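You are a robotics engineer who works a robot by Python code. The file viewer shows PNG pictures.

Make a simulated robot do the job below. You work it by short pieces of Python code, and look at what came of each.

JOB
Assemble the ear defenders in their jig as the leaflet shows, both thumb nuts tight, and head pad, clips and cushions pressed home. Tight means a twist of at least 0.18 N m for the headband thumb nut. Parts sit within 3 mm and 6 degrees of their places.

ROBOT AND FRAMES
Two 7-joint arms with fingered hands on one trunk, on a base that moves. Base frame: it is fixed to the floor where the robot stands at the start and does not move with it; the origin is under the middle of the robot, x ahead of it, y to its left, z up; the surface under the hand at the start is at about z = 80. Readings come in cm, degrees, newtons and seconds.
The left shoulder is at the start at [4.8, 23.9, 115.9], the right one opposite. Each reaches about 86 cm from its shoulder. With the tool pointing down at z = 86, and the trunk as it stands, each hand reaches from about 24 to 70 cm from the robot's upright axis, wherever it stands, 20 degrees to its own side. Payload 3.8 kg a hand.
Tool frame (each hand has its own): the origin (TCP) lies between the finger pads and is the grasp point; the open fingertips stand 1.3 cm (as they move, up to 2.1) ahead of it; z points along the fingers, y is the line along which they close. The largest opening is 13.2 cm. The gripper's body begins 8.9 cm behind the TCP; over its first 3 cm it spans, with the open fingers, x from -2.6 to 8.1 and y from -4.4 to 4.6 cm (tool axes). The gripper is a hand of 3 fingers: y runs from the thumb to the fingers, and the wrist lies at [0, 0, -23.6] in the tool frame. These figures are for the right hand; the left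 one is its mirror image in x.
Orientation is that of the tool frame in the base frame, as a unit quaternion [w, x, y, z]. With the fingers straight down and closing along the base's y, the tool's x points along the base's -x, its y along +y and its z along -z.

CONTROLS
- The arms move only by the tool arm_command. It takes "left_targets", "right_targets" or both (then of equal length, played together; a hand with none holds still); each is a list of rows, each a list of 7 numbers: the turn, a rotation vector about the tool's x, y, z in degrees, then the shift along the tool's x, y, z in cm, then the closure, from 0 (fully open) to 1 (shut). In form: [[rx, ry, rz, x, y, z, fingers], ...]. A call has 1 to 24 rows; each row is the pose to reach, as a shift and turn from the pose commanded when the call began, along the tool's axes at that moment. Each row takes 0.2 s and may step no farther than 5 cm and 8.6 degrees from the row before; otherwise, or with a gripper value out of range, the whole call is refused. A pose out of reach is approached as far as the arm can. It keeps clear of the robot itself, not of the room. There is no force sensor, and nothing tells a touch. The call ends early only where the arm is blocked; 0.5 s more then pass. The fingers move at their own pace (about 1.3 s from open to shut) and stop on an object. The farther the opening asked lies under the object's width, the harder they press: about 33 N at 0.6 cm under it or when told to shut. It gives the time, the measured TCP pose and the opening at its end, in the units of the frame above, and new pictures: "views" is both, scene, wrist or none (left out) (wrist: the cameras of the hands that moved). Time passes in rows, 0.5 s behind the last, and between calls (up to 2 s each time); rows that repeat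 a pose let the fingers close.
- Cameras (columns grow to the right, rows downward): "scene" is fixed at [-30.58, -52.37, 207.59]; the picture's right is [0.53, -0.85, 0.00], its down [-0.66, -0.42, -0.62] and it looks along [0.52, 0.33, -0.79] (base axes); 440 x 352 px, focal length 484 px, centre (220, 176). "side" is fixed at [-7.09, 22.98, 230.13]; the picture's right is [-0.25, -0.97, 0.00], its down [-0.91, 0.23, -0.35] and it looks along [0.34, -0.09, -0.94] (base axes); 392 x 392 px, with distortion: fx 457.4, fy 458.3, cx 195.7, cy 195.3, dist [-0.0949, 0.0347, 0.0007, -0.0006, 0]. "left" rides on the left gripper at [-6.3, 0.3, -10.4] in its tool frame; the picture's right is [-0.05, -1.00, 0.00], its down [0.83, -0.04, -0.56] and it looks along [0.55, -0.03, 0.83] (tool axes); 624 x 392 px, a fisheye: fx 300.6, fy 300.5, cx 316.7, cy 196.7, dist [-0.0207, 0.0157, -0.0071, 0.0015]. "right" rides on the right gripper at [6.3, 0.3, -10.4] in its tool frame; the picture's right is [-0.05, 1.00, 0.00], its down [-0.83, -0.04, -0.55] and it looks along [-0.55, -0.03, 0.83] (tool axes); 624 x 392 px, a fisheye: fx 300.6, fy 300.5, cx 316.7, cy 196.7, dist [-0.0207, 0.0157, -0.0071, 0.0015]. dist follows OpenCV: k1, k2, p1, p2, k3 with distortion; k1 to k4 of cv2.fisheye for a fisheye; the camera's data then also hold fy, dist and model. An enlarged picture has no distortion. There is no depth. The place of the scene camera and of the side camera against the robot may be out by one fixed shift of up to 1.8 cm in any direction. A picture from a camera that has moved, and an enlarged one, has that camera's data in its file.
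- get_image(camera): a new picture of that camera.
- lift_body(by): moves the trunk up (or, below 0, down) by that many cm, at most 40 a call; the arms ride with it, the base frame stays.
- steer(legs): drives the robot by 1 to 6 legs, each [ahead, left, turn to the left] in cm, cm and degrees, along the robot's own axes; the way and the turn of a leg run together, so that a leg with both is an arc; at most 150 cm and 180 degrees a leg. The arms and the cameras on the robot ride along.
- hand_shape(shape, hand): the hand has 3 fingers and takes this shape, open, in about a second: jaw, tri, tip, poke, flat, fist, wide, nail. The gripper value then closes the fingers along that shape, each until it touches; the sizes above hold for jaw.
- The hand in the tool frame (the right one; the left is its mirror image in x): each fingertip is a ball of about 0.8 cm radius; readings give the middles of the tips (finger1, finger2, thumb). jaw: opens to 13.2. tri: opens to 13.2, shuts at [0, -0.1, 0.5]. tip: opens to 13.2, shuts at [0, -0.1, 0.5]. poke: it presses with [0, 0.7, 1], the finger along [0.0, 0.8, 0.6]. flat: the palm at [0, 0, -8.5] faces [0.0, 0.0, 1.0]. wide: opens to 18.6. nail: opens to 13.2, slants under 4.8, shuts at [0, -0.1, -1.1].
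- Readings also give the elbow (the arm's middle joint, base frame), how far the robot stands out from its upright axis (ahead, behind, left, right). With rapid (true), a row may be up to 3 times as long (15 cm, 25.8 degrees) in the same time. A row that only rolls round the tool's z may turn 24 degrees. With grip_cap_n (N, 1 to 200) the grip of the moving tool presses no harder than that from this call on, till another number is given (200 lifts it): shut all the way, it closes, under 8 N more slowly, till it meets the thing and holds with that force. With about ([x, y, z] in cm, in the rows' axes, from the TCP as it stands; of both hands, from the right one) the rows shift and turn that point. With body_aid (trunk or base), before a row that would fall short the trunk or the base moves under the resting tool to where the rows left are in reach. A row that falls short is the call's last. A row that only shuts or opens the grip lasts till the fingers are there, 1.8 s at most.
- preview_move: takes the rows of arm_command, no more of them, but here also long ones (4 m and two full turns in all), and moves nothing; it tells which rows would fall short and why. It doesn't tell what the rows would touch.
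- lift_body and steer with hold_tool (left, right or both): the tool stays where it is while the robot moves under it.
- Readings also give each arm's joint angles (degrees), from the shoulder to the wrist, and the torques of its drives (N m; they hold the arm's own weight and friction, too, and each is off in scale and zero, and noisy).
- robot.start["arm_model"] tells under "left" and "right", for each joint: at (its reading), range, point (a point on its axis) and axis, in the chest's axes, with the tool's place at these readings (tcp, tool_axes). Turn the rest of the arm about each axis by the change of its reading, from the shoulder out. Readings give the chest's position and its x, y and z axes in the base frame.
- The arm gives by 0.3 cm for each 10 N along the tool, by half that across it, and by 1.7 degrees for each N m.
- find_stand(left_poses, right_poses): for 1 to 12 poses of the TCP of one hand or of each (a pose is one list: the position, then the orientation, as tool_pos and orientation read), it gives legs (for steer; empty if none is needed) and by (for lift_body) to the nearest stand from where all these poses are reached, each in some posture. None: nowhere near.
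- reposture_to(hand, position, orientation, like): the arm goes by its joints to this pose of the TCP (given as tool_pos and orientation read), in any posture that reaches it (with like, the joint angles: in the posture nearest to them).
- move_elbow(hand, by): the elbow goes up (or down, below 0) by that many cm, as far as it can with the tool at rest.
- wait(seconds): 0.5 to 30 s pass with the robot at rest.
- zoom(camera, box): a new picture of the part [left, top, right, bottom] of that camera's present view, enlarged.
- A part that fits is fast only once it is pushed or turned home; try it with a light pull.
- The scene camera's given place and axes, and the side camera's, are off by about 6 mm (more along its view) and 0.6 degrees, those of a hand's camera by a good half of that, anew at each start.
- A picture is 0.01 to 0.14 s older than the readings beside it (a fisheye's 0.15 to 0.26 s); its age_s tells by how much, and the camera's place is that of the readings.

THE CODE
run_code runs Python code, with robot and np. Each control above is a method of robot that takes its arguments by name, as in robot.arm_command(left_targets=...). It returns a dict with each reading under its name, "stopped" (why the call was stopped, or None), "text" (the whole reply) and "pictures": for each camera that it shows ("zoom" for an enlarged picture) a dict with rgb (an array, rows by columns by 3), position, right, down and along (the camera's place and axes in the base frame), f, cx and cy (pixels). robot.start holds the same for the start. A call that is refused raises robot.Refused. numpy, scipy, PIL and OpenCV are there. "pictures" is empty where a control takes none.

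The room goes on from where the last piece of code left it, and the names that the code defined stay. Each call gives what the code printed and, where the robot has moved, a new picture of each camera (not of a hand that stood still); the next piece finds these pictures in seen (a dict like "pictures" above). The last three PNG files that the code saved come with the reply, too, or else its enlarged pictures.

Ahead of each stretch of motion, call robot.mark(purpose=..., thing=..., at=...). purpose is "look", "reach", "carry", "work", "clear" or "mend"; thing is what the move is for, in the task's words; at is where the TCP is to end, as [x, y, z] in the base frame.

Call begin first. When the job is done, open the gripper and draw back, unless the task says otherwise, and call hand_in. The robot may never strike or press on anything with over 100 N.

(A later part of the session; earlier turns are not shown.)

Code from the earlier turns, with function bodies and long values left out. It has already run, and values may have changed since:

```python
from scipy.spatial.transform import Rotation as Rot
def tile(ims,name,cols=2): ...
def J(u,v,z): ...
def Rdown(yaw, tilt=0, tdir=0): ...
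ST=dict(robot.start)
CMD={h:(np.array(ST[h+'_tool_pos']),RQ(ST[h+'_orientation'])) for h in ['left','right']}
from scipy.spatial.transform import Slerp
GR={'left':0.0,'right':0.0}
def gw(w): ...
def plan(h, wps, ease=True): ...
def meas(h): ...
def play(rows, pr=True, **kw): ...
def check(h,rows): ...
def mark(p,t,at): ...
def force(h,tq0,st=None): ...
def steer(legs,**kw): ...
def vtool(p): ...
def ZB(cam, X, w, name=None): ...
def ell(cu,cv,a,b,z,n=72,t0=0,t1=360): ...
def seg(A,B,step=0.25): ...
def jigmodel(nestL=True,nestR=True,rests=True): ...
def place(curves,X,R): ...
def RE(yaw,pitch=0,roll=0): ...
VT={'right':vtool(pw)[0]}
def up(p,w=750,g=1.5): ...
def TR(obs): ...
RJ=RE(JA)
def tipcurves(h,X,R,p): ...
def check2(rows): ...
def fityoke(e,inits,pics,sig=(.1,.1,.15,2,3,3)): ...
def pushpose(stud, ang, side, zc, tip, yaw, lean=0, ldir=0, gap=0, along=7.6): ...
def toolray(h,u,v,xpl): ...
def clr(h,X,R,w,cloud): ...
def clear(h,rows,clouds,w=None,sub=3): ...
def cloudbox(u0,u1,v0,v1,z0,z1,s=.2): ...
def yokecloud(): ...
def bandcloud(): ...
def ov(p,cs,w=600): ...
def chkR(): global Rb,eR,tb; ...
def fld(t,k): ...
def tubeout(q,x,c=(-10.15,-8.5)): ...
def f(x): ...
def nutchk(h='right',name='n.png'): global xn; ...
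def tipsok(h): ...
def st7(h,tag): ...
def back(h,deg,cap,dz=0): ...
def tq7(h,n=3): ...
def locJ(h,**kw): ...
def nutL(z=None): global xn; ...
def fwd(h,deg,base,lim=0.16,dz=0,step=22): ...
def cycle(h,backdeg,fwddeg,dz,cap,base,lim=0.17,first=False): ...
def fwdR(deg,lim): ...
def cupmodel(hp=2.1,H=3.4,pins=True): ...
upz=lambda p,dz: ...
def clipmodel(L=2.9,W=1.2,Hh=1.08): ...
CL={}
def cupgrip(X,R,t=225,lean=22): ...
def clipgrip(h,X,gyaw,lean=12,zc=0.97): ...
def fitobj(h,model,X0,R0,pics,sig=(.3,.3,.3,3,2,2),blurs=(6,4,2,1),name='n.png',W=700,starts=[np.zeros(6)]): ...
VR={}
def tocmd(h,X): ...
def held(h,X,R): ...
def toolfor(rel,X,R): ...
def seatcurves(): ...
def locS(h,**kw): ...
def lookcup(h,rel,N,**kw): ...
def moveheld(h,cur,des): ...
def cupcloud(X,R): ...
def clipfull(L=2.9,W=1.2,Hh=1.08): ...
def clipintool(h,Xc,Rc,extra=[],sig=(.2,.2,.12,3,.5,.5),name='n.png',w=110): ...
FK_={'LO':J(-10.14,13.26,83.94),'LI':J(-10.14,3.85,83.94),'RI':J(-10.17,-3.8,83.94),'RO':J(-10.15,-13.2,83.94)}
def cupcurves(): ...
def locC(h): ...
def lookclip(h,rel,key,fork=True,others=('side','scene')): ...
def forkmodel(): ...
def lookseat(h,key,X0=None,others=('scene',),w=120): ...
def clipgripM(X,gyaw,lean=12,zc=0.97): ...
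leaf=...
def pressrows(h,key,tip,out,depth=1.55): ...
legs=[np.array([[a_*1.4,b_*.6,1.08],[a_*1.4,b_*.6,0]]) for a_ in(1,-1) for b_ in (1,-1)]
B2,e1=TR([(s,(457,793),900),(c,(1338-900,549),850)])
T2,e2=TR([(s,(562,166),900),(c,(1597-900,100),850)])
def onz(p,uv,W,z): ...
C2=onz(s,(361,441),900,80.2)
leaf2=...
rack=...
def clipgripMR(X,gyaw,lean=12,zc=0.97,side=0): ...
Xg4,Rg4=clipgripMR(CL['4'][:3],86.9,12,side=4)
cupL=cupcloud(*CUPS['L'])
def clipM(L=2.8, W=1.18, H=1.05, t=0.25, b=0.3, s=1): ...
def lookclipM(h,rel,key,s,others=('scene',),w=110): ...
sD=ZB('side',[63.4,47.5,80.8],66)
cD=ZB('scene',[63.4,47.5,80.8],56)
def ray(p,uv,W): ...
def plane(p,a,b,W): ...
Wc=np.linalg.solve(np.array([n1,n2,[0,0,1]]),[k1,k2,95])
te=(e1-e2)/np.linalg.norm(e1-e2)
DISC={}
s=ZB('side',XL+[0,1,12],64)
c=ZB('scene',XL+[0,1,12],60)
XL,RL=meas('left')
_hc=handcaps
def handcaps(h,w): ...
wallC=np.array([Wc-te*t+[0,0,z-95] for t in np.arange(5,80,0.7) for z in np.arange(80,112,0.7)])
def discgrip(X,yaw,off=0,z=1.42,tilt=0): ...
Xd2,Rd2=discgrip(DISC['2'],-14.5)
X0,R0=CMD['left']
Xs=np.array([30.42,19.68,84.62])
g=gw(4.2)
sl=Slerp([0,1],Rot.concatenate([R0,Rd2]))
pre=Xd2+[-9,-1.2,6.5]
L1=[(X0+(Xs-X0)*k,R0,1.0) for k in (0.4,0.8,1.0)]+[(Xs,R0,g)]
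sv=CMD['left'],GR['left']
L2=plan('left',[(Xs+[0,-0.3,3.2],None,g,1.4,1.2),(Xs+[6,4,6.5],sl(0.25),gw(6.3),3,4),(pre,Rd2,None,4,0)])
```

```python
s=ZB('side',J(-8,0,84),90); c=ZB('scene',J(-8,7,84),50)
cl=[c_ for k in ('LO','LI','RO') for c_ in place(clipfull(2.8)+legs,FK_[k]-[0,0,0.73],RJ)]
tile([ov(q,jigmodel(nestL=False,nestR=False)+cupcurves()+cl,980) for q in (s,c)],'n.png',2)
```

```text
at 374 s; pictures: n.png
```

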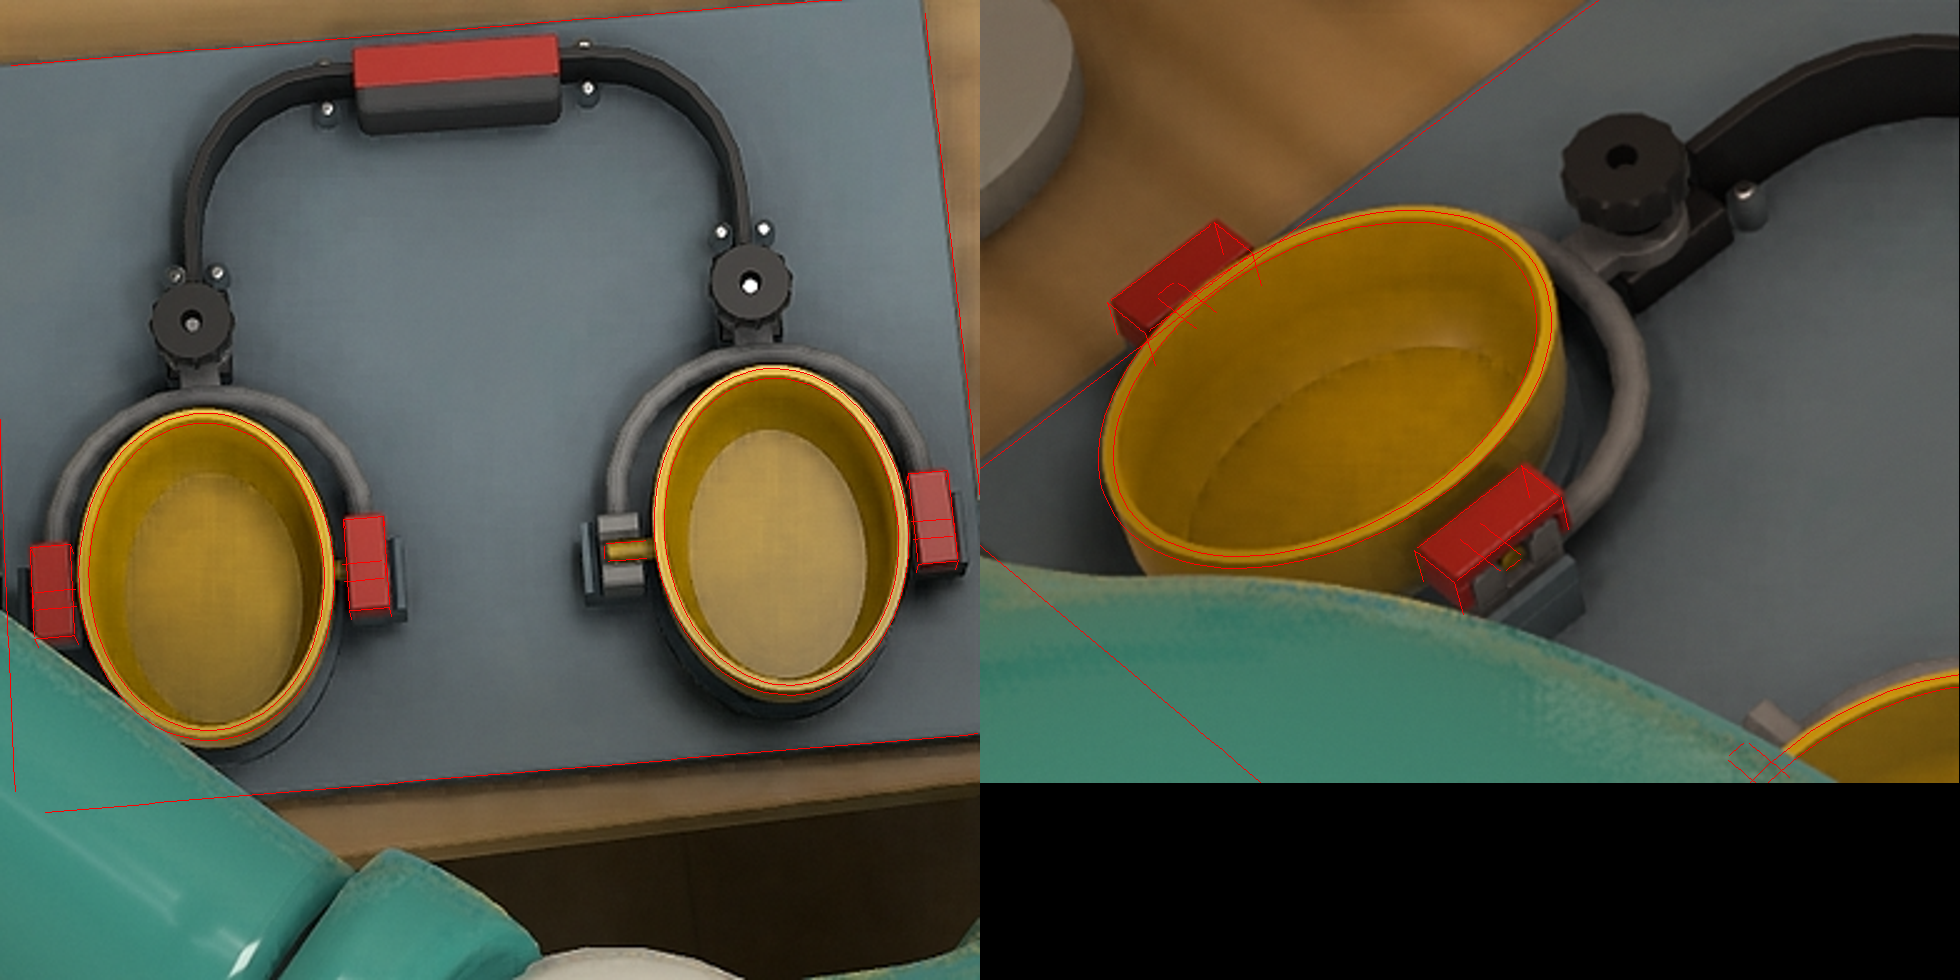

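```python
mark('reach','clip 4 and disc 2',Xg4); r=steer([[8,0,0]])
```

```text
None [ 0.2  -4.78  0.4 ] [7.47, -4.65, 0.0] [9.0, -4.68, 115.3]
10 previews; dX [-0.068  0.004  0.023] dR [-0.016  0.031 -0.048] tips [ 0.013  0.035  0.06  -0.077  0.019 -0.046  0.073 -0.044 -0.014] rms 0.9454107125815744
t=375.2 left at [67.08 45.03 87.94] d=[ 0.068 -0.004 -0.023] dR=[ 0.016 -0.031  0.048] w=6.21 elbow=[37.3, 40.84, 114.36] v=25.3
   q=[84.1, 64.4, -68.2, 43.4, -87.5, 84.4, -107.8] tq=[14.31, 8.51, 4.58, -0.4, 0.05, -0.08, -0.15]
   tips=[[-1.22, 3.85, 0.47], [1.27, 3.88, 0.58], [-0.07, -3.95, 0.45]]
10 previews; dX [0.047 0.037 0.071] dR [-0.119  0.077 -0.097] tips [-0.04   0.014  0.067 -0.016 -0.003 -0.041 -0.001  0.053 -0.026] rms 0.8980520164326083
t=375.2 right at [ 63.79 -37.09  95.85] d=[-0.047 -0.037 -0.071] dR=[ 0.119 -0.077  0.097] w=4.43 elbow=[34.53, -52.08, 122.17] v=-66.8
   q=[100.5, 76.7, -83.1, 95.6, 89.3, -76.5, -29.2] tq=[14.59, 5.43, 5.02, -0.5, 0.01, 0.28, -0.07]
   tips=[[1.24, 2.98, 0.43], [-1.19, 3.01, 0.54], [0.0, -3.15, 0.43]]
at 375 s; pictures: scene, right, left, side
```

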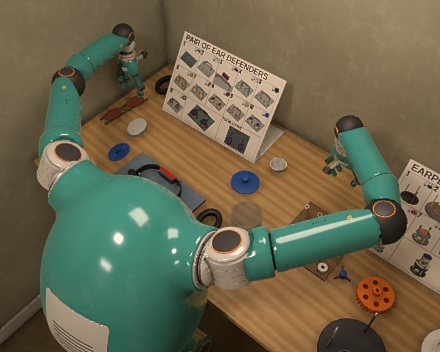

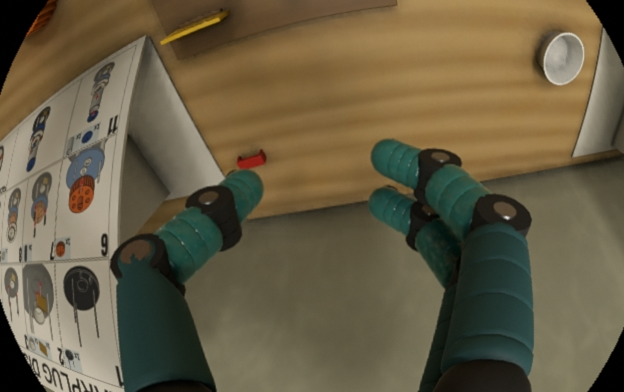

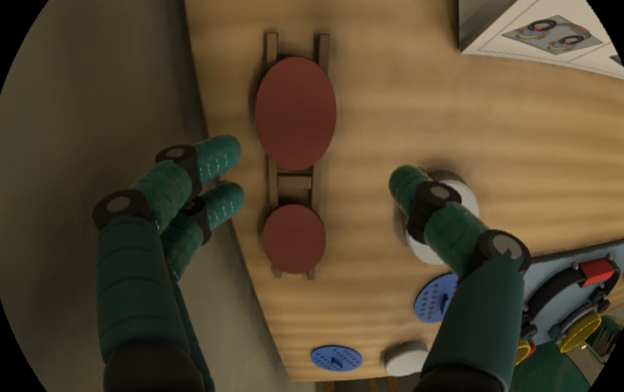

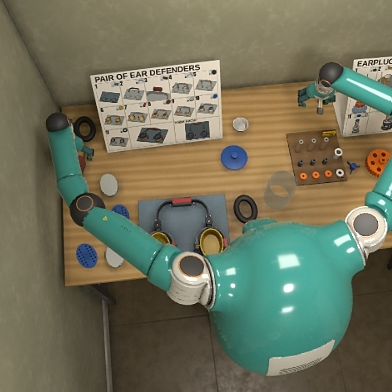

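```python
def discmodel(a=3.65,b=2.47): return [ell(0,0,a,b,0,140)]
p=ZB('left',DISC['2'][:3],170); p1=ZB('left',DISC['1'][:3],110)
X2,R2=fitobj('left',discmodel(),DISC['2'][:3],RE(-14.5),[p],sig=(.4,.4,.3,3,.3,.3),name=None,blurs=(10,6,4,2,1))
X1,R1=fitobj('left',discmodel(),DISC['1'][:3]+X2-DISC['2'][:3],RE(-14.5),[p1],sig=(.4,.4,.3,3,.3,.3),name=None)
q=ZB('right',CL['4'][:3],60); X4,R4=fitobj('right',clipfull(2.8,1.18,1.05),CL['4'][:3],RE(86.9),[q],sig=(.4,.4,.05,3,.3,.3),name=None,blurs=(14,10,6,4,2,1))
q2=ZB('right',(B2+T2)/2,380)
tile([ov(p,place(discmodel(),X2,R2),650),ov(p1,place(discmodel(),X1,R1),650),ov(q,place(clipfull(2.8,1.18,1.05),X4,R4),650),ov(q2,[seg(B2,T2),seg(B2,C2)],650)],'n.png',3)
```

```text
score 327 at [67.908 46.129 81.261] J [23.106 35.662 81.261] ypr [-14.656   0.173   0.001]
  in tool [-0.634  1.223  6.789] tool vs cmd [-0.042  0.069  0.085]
score 312 at [58.139 48.665 81.228] J [13.051 36.524 81.228] ypr [-14.872   0.272  -0.017]
  in tool [9.459 1.2   6.801] tool vs cmd [-0.042  0.069  0.085]
score 287 at [ 71.78  -47.449  80.044] J [ 42.612 -55.943  80.044] ypr [86.735  0.589  0.049]
  in tool [-7.046 -7.1   18.027] tool vs cmd [-0.001 -0.101  0.121]
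at 375 s; pictures: n.png
```

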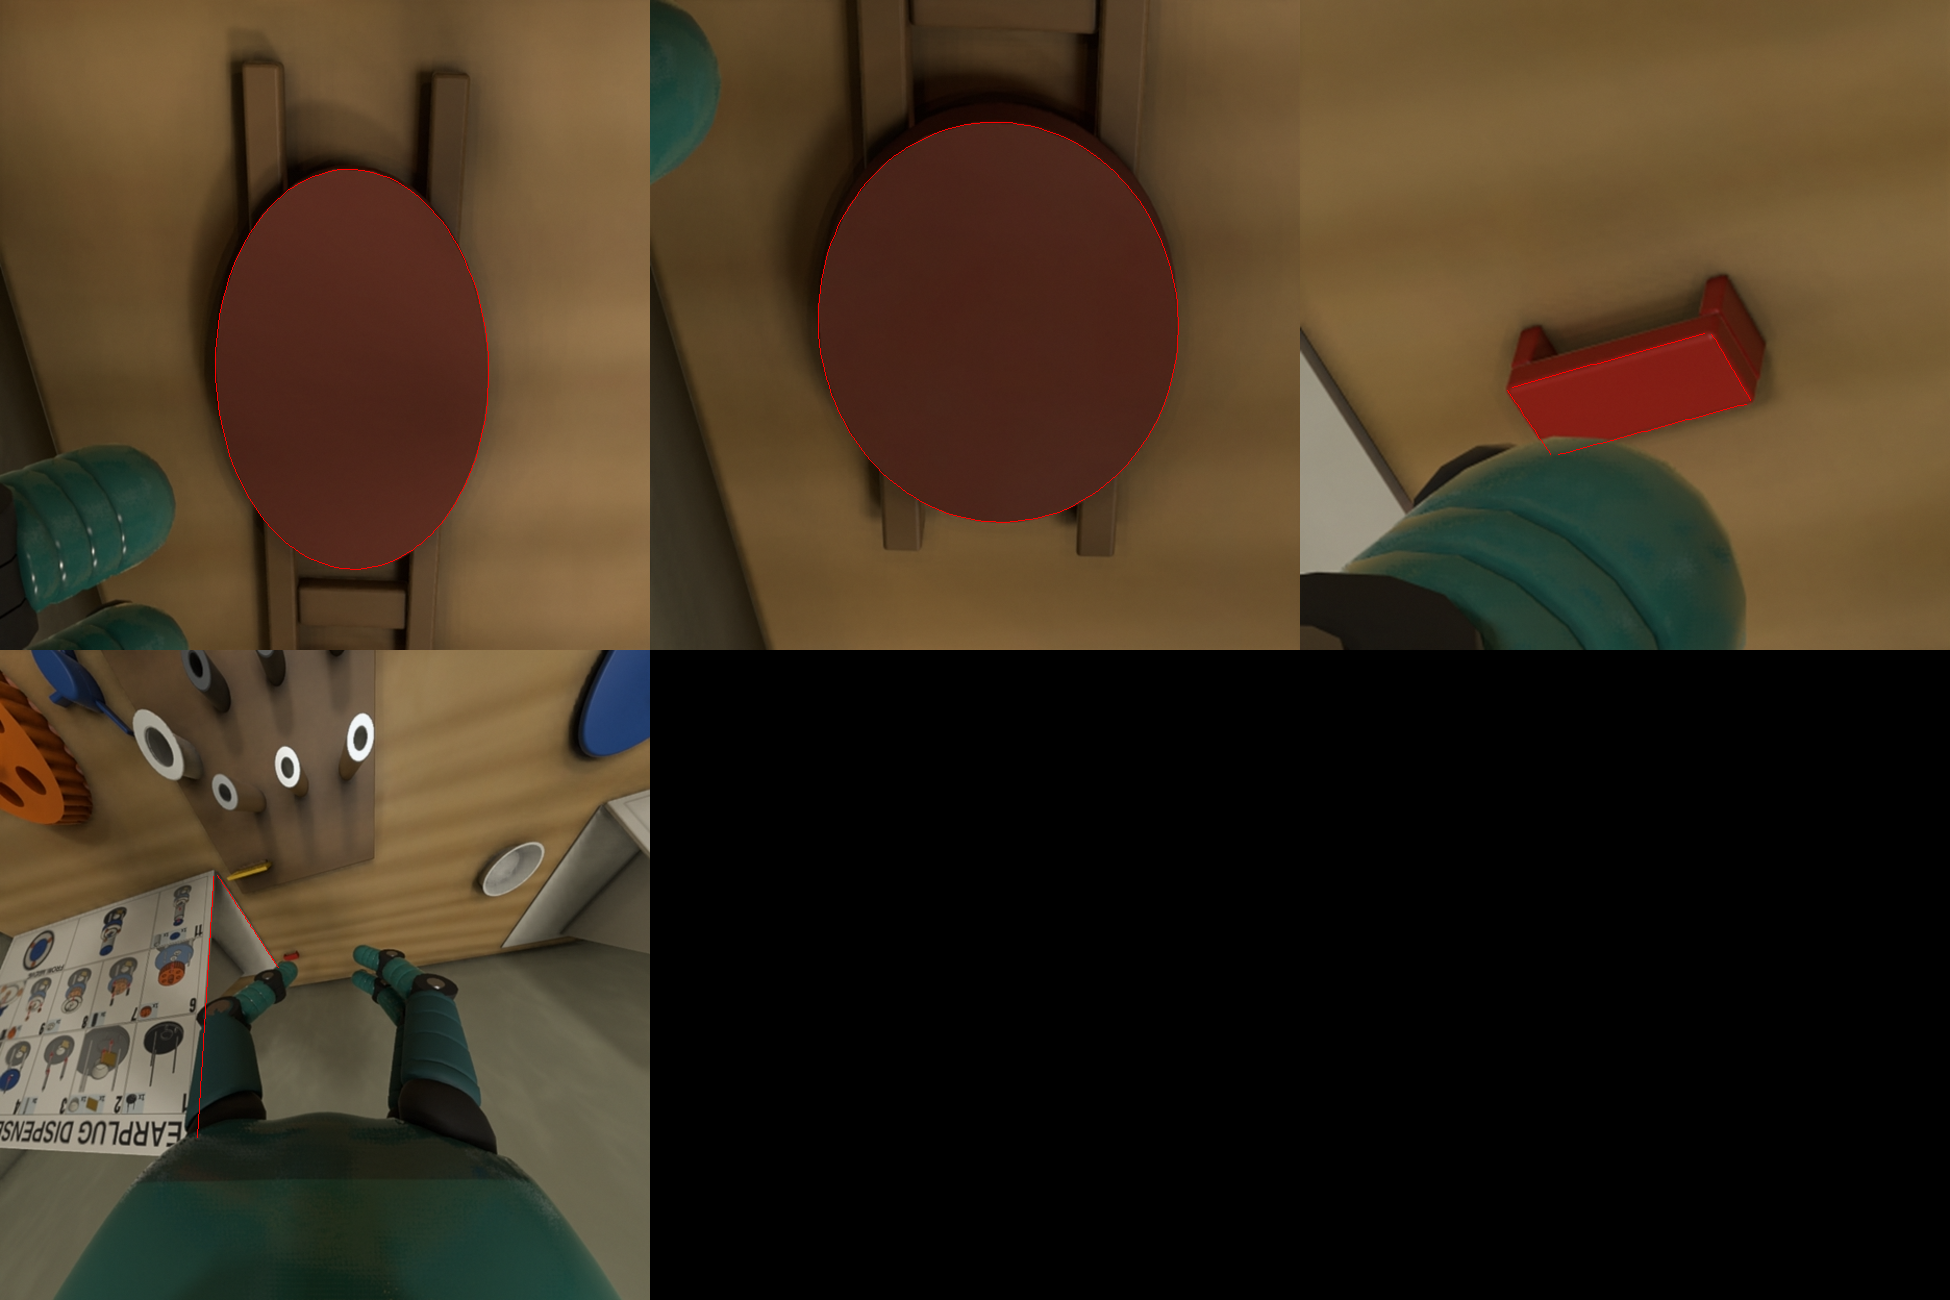

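```python
def discmodel(a=3.7,b=2.5): return [ell(0,0,a,b,0,140)]
X2,R2=fitobj('left',discmodel(),X2-[0.07,-0.03,0.22],RE(-14.6),[p],sig=(.2,.2,.2,2,.3,.3),name=None)
Xd2,Rd2=discgrip(X2,-14.6,z=X2[2]-80.05+0.47); Xd2c=tocmd('left',Xd2)
X4[2]=80.08; Xg4,Rg4=clipgripMR(X4,86.8,12,side=4); Xg4c=tocmd('right',Xg4); print(Xd2c,Xg4c)
Lr=plan('left',[(Xd2c+[0,0,3],Rd2,gw(6.3),1.6,1),(Xd2c+[0,0,0.5],None,None,0.7,0)])
Rr=plan('right',[(Xg4c+[-0.5,3.5,7],Rg4,gw(4.3),3,2.5),(Xg4c+[0,0,2.6],None,None,1.8,1.0),(Xg4c+[0,0,0.5],None,None,0.7,0)])
off=np.array([-0.43,-0.1,0])
clear('left',Lr,{'wall':wallC+off,'leaf':leaf+off},w=6.3); clear('right',Rr,{'leaf2':leaf2[:540],'base':leaf2[540:],'rack':rack},w=4.3)
check('left',Lr+[(Xd2c,Rd2,0.5)]); check('right',Rr+[(Xg4c,Rg4,0.5)]); ok=check2({'left':Lr,'right':Rr})
```

```text
score 328 at [67.841 46.16  81.042] J [23.035 35.681 81.042] ypr [-14.664   0.138   0.006]
  in tool [-0.561  1.236  7.007] tool vs cmd [-0.042  0.069  0.085]
[67.883 46.092 81.428] [ 72.24  -47.498  81.519]
{'wall': (np.float64(1.03), 'cap', 3, 'row', 6.0), 'leaf': (np.float64(5.9), 'cap', 10, 'row', 7.0)}
{'leaf2': (np.float64(1.72), 'cap', 17, 'row', 10.0), 'base': (np.float64(0.98), 'cap', 10, 'row', 12.0), 'rack': (np.float64(4.43), 'cap', 16, 'row', 12.0)}
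8 rows; every row is in reach
13 rows; every row is in reach
12 rows; ['every row is in reach']
at 375 s; pictures: scene, side
```

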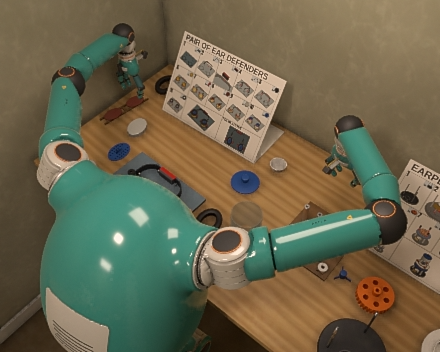

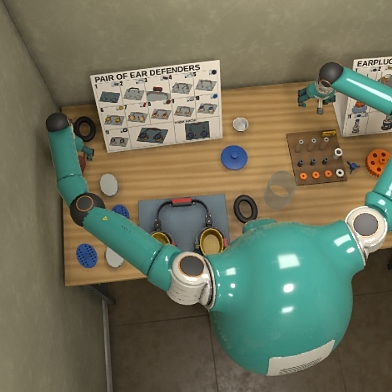

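```python
tqL=ST['left_joint torques']; r=play({'left':Lr,'right':Rr},grip_cap_n=6)
```

```text
t=378.4 left at [67.87 46.23 81.73] d=[-0.013  0.138 -0.198] dR=[ 0.099 -0.128 -0.105] w=6.21 elbow=[40.04, 36.79, 110.76] v=21.8
   q=[81.8, 54.5, -68.5, 25.1, -87.5, 79.5, -117.8] tq=[15.36, 8.77, 2.98, -0.58, 0.06, -0.05, -0.14]
   tips=[[-1.22, 3.85, 0.47], [1.27, 3.88, 0.58], [-0.07, -3.95, 0.45]]
t=378.4 right at [ 72.22 -47.46  81.87] d=[-0.02   0.038 -0.149] dR=[ 0.164 -0.057  0.386] w=4.4 elbow=[38.87, -47.94, 113.51] v=-61.9
   q=[86.0, 61.6, -84.3, 55.1, 92.5, -61.7, -57.6] tq=[17.07, 8.26, 3.27, -0.1, 0.1, 0.09, -0.07]
   tips=[[1.24, 2.98, 0.43], [-1.15, 2.92, 0.49], [0.0, -3.15, 0.43]]
at 378 s; pictures: scene, right, left, side
```

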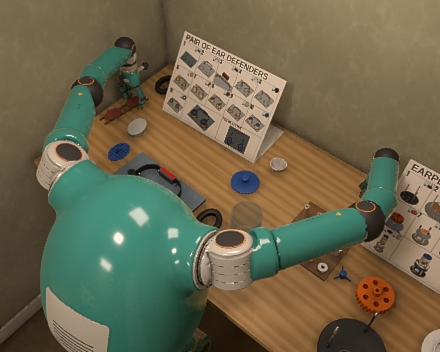

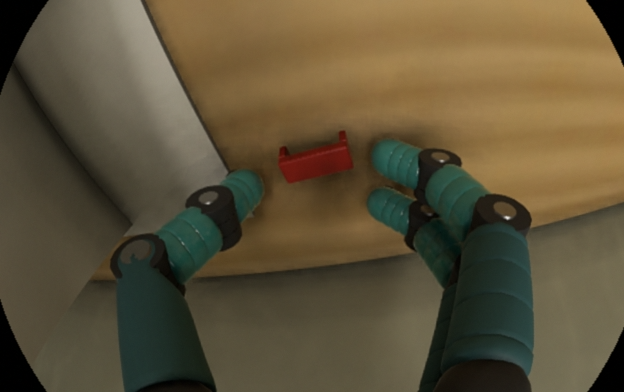

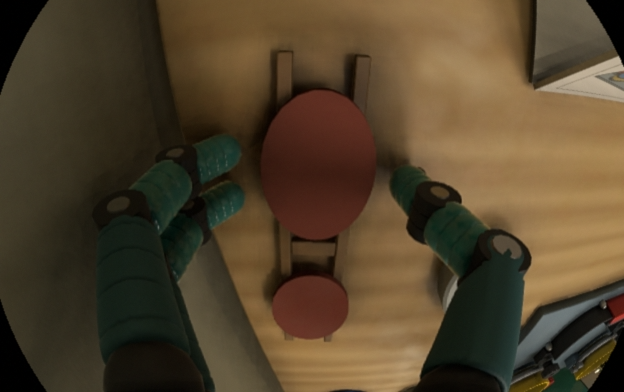

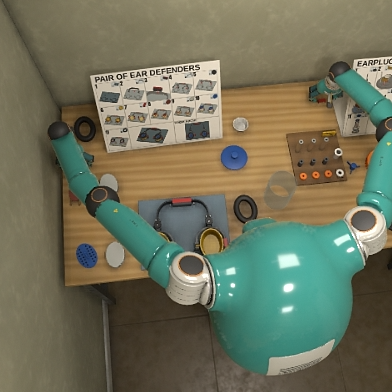

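```python
def tipsin(h,X,R): print('  tips',[np.round(R.inv().apply(VT[h]+VR[h].apply(t)-X),2) for t in ST[h+'_fingertips']])
p=ZB('left',X2,230); X2,R2=fitobj('left',discmodel(),X2,R2,[p],sig=(.2,.2,.2,2,.3,.3),name=None); tipsin('left',X2,R2)
q=ZB('right',X4+[0,0,1],170); X4,R4=fitobj('right',clipM(s=1),X4,RE(86.8),[q],sig=(.2,.2,.15,2,.5,.5),name=None); tipsin('right',X4,R4)
s=ZB('side',X4,25); c=ZB('scene',X2,36)
tile([ov(p,place(discmodel(),X2,R2)+tipcurves('left',VT['left'],VR['left'],p),800),ov(q,place(clipM(s=1),X4,R4)+tipcurves('right',VT['right'],VR['right'],q),800),up(c,800),up(s,640)],'n.png',2)
```

```text
score 324 at [68.024 46.093 81.175] J [23.228 35.646 81.175] ypr [-14.666   0.489   0.02 ]
  in tool [-0.037 -0.146  0.882] tool vs cmd [0.142 0.152 0.129]
  tips [array([1.19, 3.99, 0.43]), array([-1.3 ,  4.03,  0.29]), array([ 0.02, -3.8 ,  0.43])]
score 327 at [ 71.547 -47.198  80.421] J [ 42.34  -55.735  80.421] ypr [86.352  0.369  0.024]
  in tool [1.079 0.083 1.454] tool vs cmd [-0.017  0.003  0.058]
  tips [array([ 2.9 , -0.38,  0.95]), array([ 2.24, -2.63,  1.41]), array([-3.33,  0.03,  1.25])]
at 378 s; pictures: n.png
```

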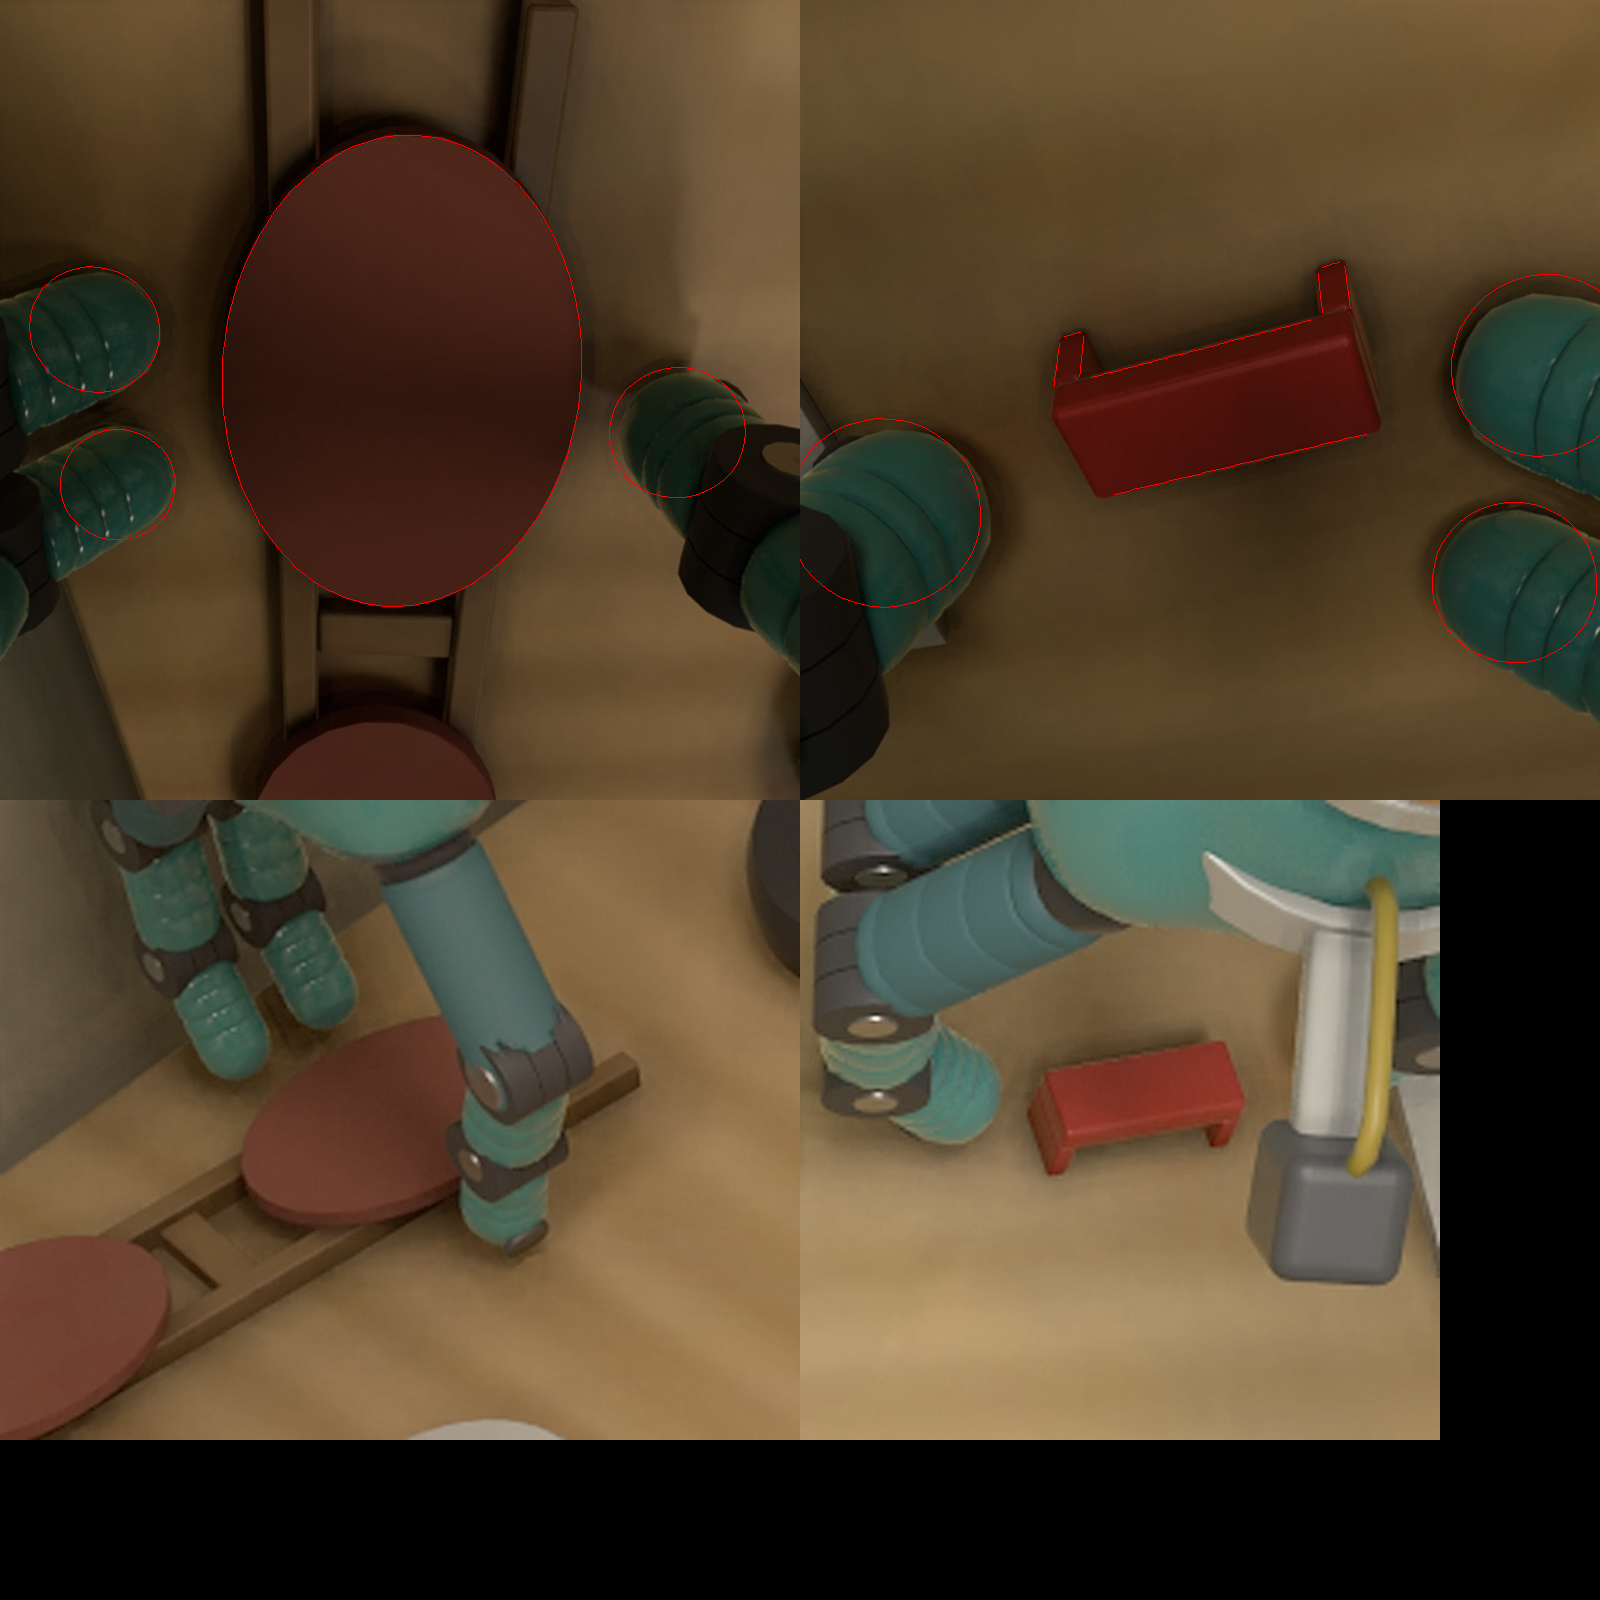

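```python
XL,RL=CMD['left']; XR,RR=CMD['right']
dL=R2.apply([0.03,-0.1,0])+[0,0,-0.42]; dR=R4.apply([0.2,0.24,0])+[0,0,-0.1]
Lr=[(XL+dL*k,RL,GR['left']) for k in (0.4,0.8,1)]+[(XL+dL,RL,1.0)]; Rr=[(XR+dR*k,RR,GR['right']) for k in (0.4,0.8,1)]+[(XR+dR,RR,1.0)]
tqL=ST['left_joint torques']; tqR=ST['right_joint torques']
r=play({'left':Lr,'right':Rr},grip_cap_n=6); print(force('left',tqL),force('right',tqR))
```

```text
t=381.0 left at [67.8  46.1  81.38] d=[-0.087  0.113 -0.128] dR=[-0.015 -0.114 -0.218] w=4.39 elbow=[40.03, 36.38, 110.89] v=21.4
   q=[81.5, 54.3, -68.5, 25.1, -87.5, 79.2, -117.7] tq=[15.49, 8.64, 3.06, -0.29, 0.05, -0.02, -0.18]
   tips=[[-1.19, 2.97, 0.5], [1.19, 3.01, 0.51], [-0.03, -3.14, 0.38]]
t=381.0 right at [ 72.1  -47.25  81.91] d=[ 0.087  0.034 -0.007] dR=[ 0.051 -0.038  0.373] w=1.97 elbow=[38.74, -48.58, 113.49] v=-62.6
   q=[86.0, 61.9, -84.4, 56.2, 92.1, -61.7, -56.7] tq=[16.8, 7.85, 3.74, -0.69, 0.03, 0.21, -0.12]
   tips=[[1.25, 2.06, 0.62], [-1.18, 0.79, 0.53], [0.01, -2.34, 0.36]]
[ 0.04   0.279 -0.214 -0.05  -0.016  0.043] [-1.085  0.247  0.746 -0.017 -0.069 -0.043]
at 381 s; pictures: scene, right, left, side
```

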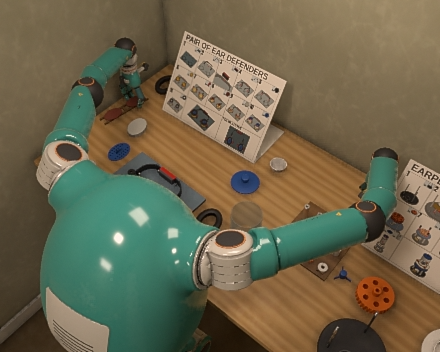

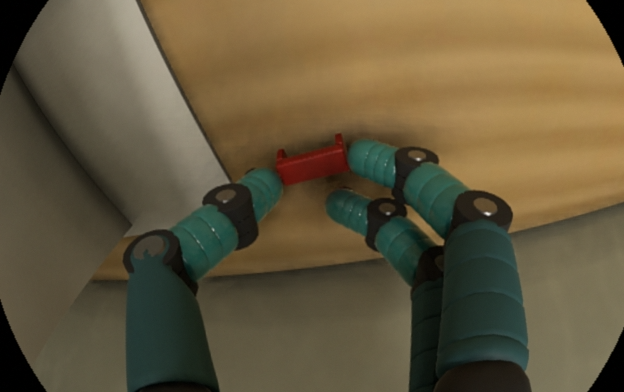

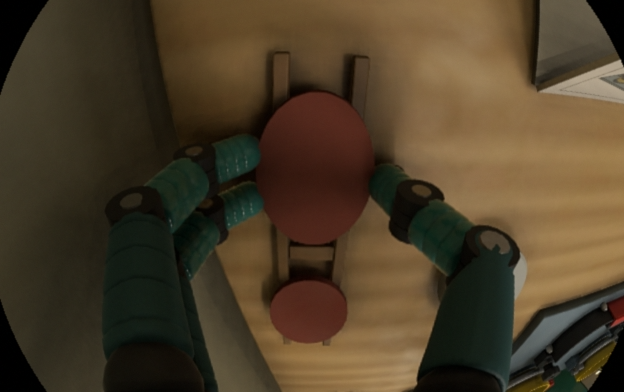

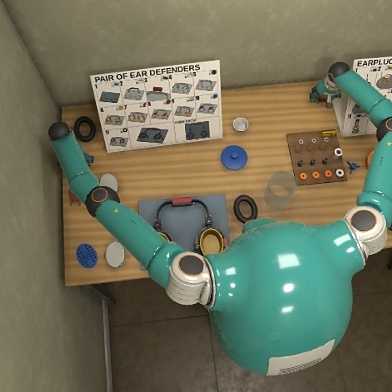

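```python
p=ZB('left',X2,230); X2,R2=fitobj('left',discmodel(),X2,R2,[p],sig=(.2,.2,.2,2,.3,.3),name=None); tipsin('left',X2,R2); relD=held('left',X2,R2)
q=ZB('right',X4+[0,0,1],170); X4,R4=fitobj('right',clipM(s=1),X4,R4,[q],sig=(.2,.2,.15,2,1.5,1.5),name=None); tipsin('right',X4,R4); rel4=held('right',X4,R4)
s=ZB('side',X4,25); c=ZB('scene',X2,36)
tile([ov(p,place(discmodel(),X2,R2)+tipcurves('left',VT['left'],VR['left'],p),800),ov(q,place(clipM(s=1),X4,R4)+tipcurves('right',VT['right'],VR['right'],q),800),up(c,800),up(s,640)],'n.png',2)
```

```text
score 300 at [67.922 46.056 81.013] J [23.133 35.591 81.013] ypr [-13.899   0.652   0.128]
  in tool [-0.037 -0.002  0.523] tool vs cmd [-0.001  0.08   0.028]
  tips [array([1.2 , 2.95, 0.03]), array([-1.18,  3.03, -0.01]), array([-0.06, -3.14,  0.15])]
score 324 at [ 71.496 -47.319  80.313] J [ 42.31  -55.862  80.313] ypr [86.985  0.128  0.695]
  in tool [ 0.919 -0.05   1.578] tool vs cmd [ 0.032 -0.15   0.135]
  tips [array([ 2.18, -0.05,  0.85]), array([ 0.33, -1.97,  1.49]), array([-2.36,  0.03,  1.4 ])]
at 381 s; pictures: n.png
```

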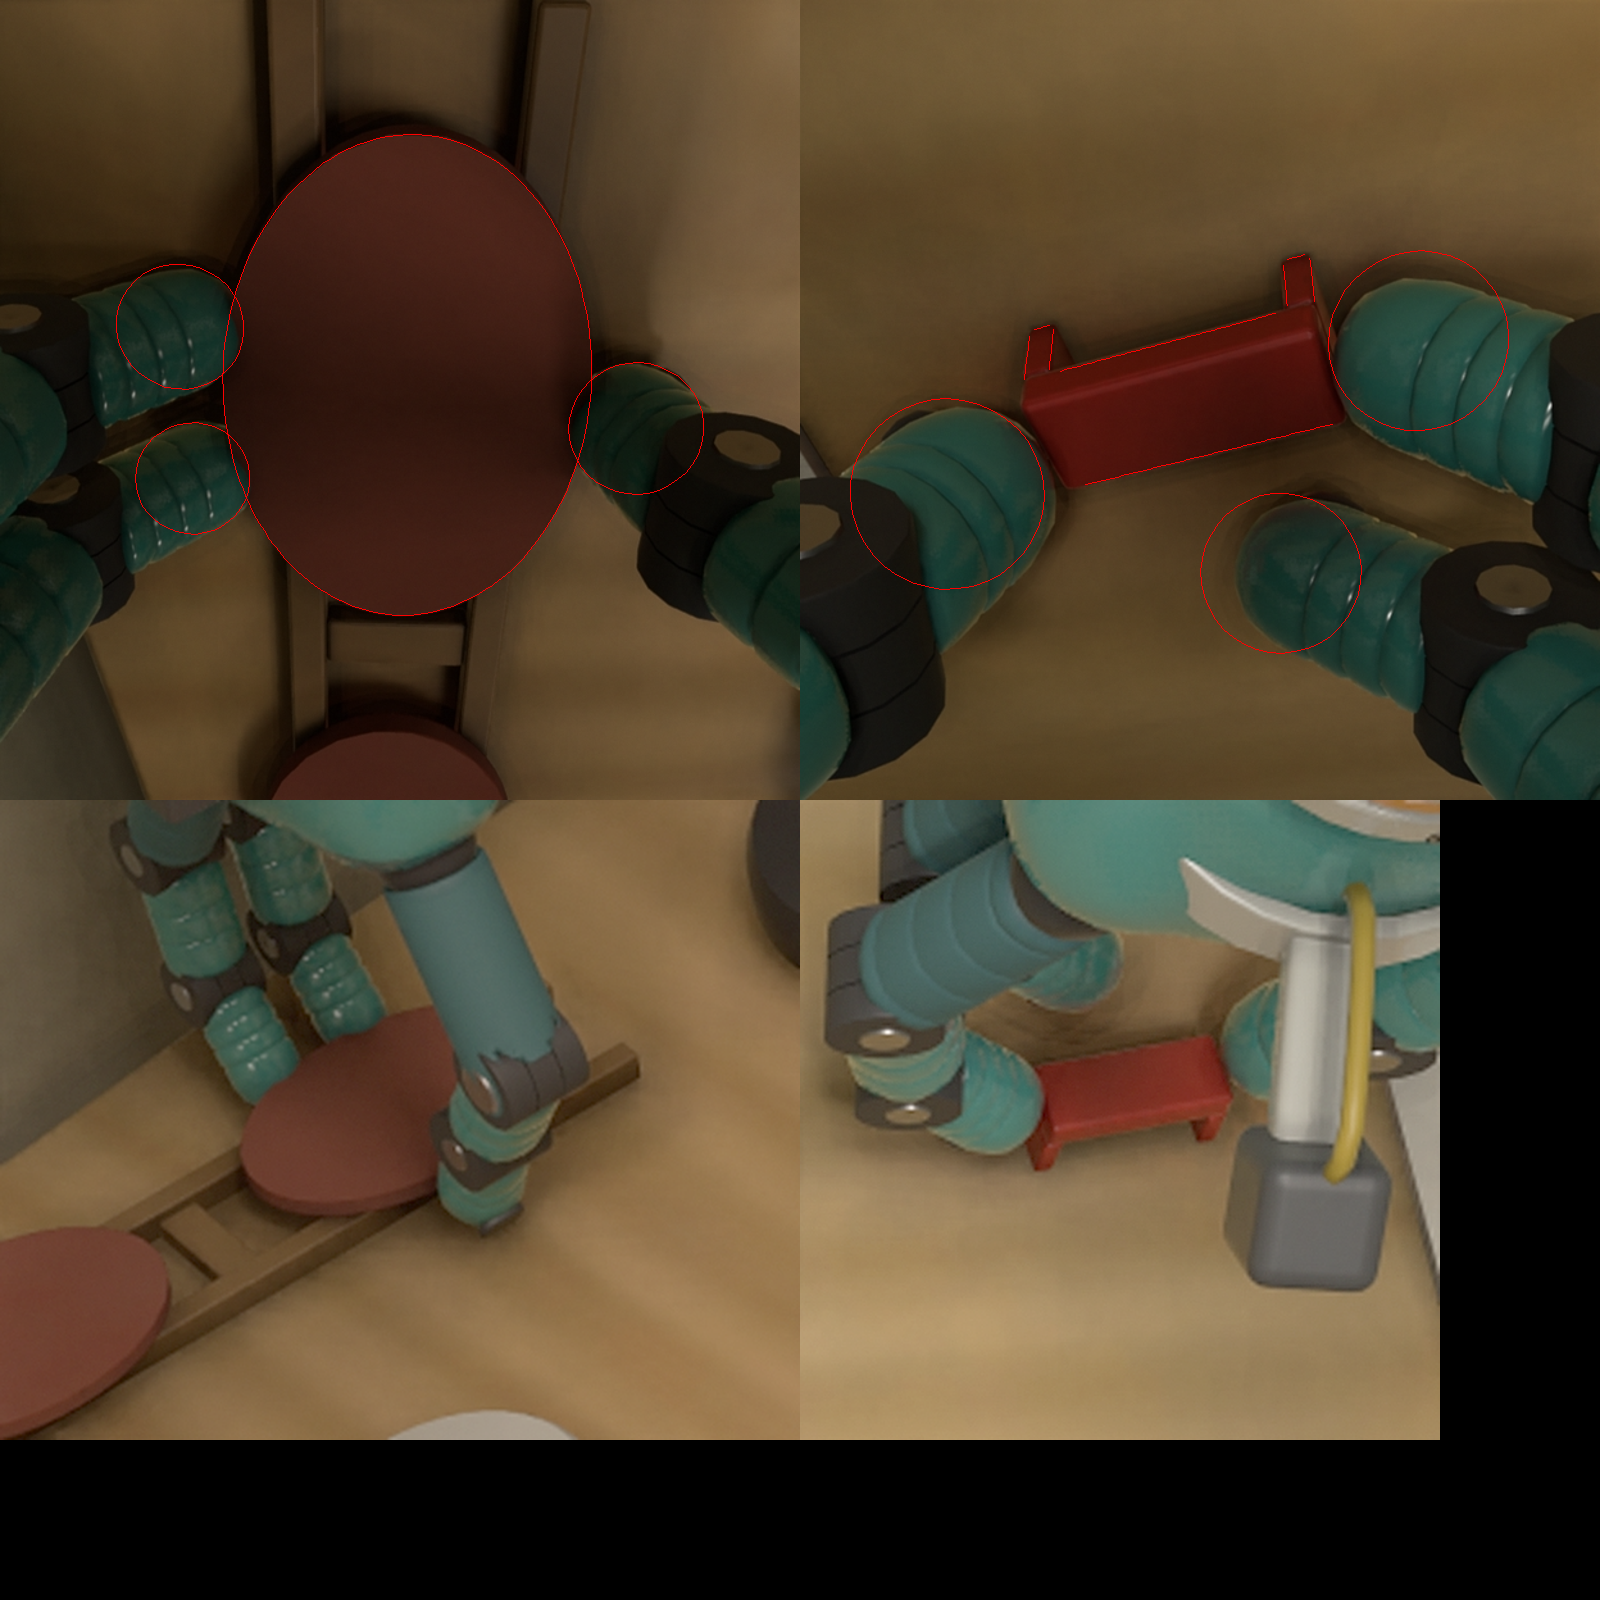

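```python
XL,RL=CMD['left']; XR,RR=CMD['right']
Lr=plan('left',[(XL+[0,0,2.2],None,1.0,0.8,0.8),(XL+[-4,-3.5,7.5],None,None,2.4,0)])
Rr=plan('right',[(XR+[0,0.1,2.2],None,1.0,0.8,0.8),(XR+[-1.5,6,9],None,None,2.6,2),(XR+[-5,13,14],None,None,3.4,0)])
clear('left',Lr,{'wall':wallC+off,'leaf':leaf+off},w=5); clear('right',Rr,{'leaf2':leaf2[:540],'rack':rack},w=2.8)
mark('carry','clip 4 and disc 2',Rr[-1][0])
if check2({'left':Lr,'right':Rr}): r=play({'left':Lr,'right':Rr})
```

```text
{'wall': (np.float64(1.44), 'cap', 3, 'row', 0.3), 'leaf': (np.float64(6.18), 'cap', 10, 'row', 0.3)}
{'leaf2': (np.float64(1.93), 'cap', 17, 'row', 0.3), 'rack': (np.float64(4.26), 'cap', 16, 'row', 0.3)}
10 rows; ['every row is in reach']
t=383.4 left at [63.96 42.65 88.93] d=[ 0.073  0.163 -0.078] dR=[ 0.128  0.099 -0.105] w=4.39 elbow=[34.21, 43.79, 115.6] v=27.7
   q=[81.3, 73.0, -67.1, 63.1, -86.6, 83.9, -96.7] tq=[13.12, 8.06, 5.94, -0.54, 0.06, -0.02, -0.18]
   tips=[[-1.19, 2.97, 0.5], [1.19, 3.01, 0.51], [-0.03, -3.14, 0.38]]
t=383.4 right at [ 67.03 -34.16  95.92] d=[0.017 0.124 0.003] dR=[ 0.051 -0.038  0.373] w=0.02 elbow=[37.8, -49.23, 121.6] v=-63.4
   q=[101.7, 69.1, -82.7, 87.7, 89.0, -77.9, -29.5] tq=[16.62, 4.48, 4.66, -0.53, 0.02, 0.06, -0.1]
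   tips=[[1.2, 0.29, 0.41], [-1.22, 0.22, 0.52], [0.01, -0.63, 0.29]]
at 383 s; pictures: scene, right, left, side
```

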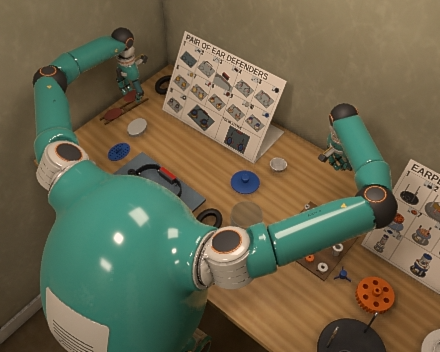

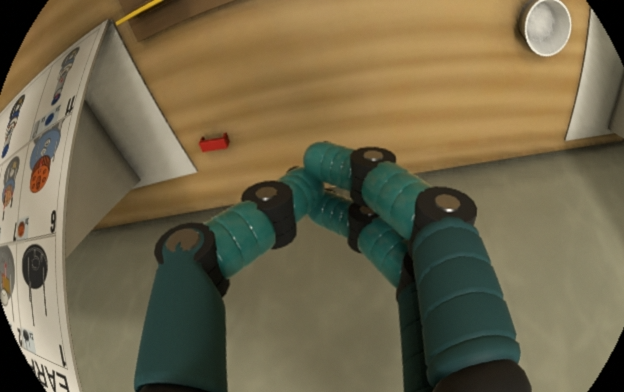

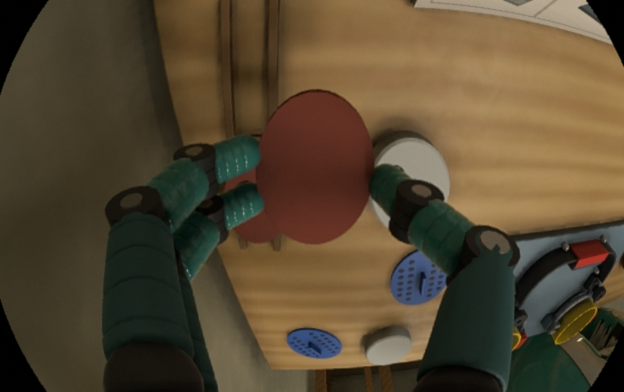

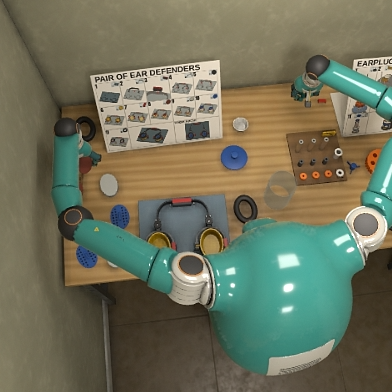

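```python
def inhand(h,model,rel,w,sig):
    base=robot.get_image(camera=h)['pictures'][h]; base['cam']=h; Xv,Rv=vtool(base); X=Xv+Rv.apply(rel[0]); R=Rv*rel[1]
    p=ZB(h,X+[0,0,0.5],w); X,R=fitobj(h,model,X,R,[p],sig=sig,name=None); tipsin(h,X,R)
    return held(h,X,R),ov(p,place(model,X,R)+tipcurves(h,VT[h],VR[h],p),800)
relD,i1=inhand('left',discmodel(),relD,230,(.2,.2,.2,2,2,2)); rel4,i2=inhand('right',clipM(s=1),rel4,170,(.2,.2,.15,2,3,3))
tile([i1,i2,up(ZB('scene',meas('left')[0],36),800),up(ZB('side',meas('right')[0],25),640)],'n.png',2)
```

```text
score 311 at [64.049 42.593 88.434] J [19.896 31.529 88.434] ypr [-13.898   3.414  -0.278]
  in tool [-0.091 -0.003  0.624] tool vs cmd [0.074 0.132 0.05 ]
  tips [array([1.13, 2.95, 0.2 ]), array([-1.24,  3.03,  0.05]), array([-0.12, -3.14,  0.22])]
score 55 at [ 66.141 -34.112  94.226] J [ 34.816 -43.74   94.226] ypr [86.494 -2.714  1.95 ]
  in tool [ 1.198 -0.197  1.693] tool vs cmd [-0.048  0.124  0.221]
  tips [array([0.61, 0.19, 1.21]), array([-0.05, -2.08,  1.75]), array([-0.54, -0.66,  1.68])]
at 383 s; pictures: n.png
```

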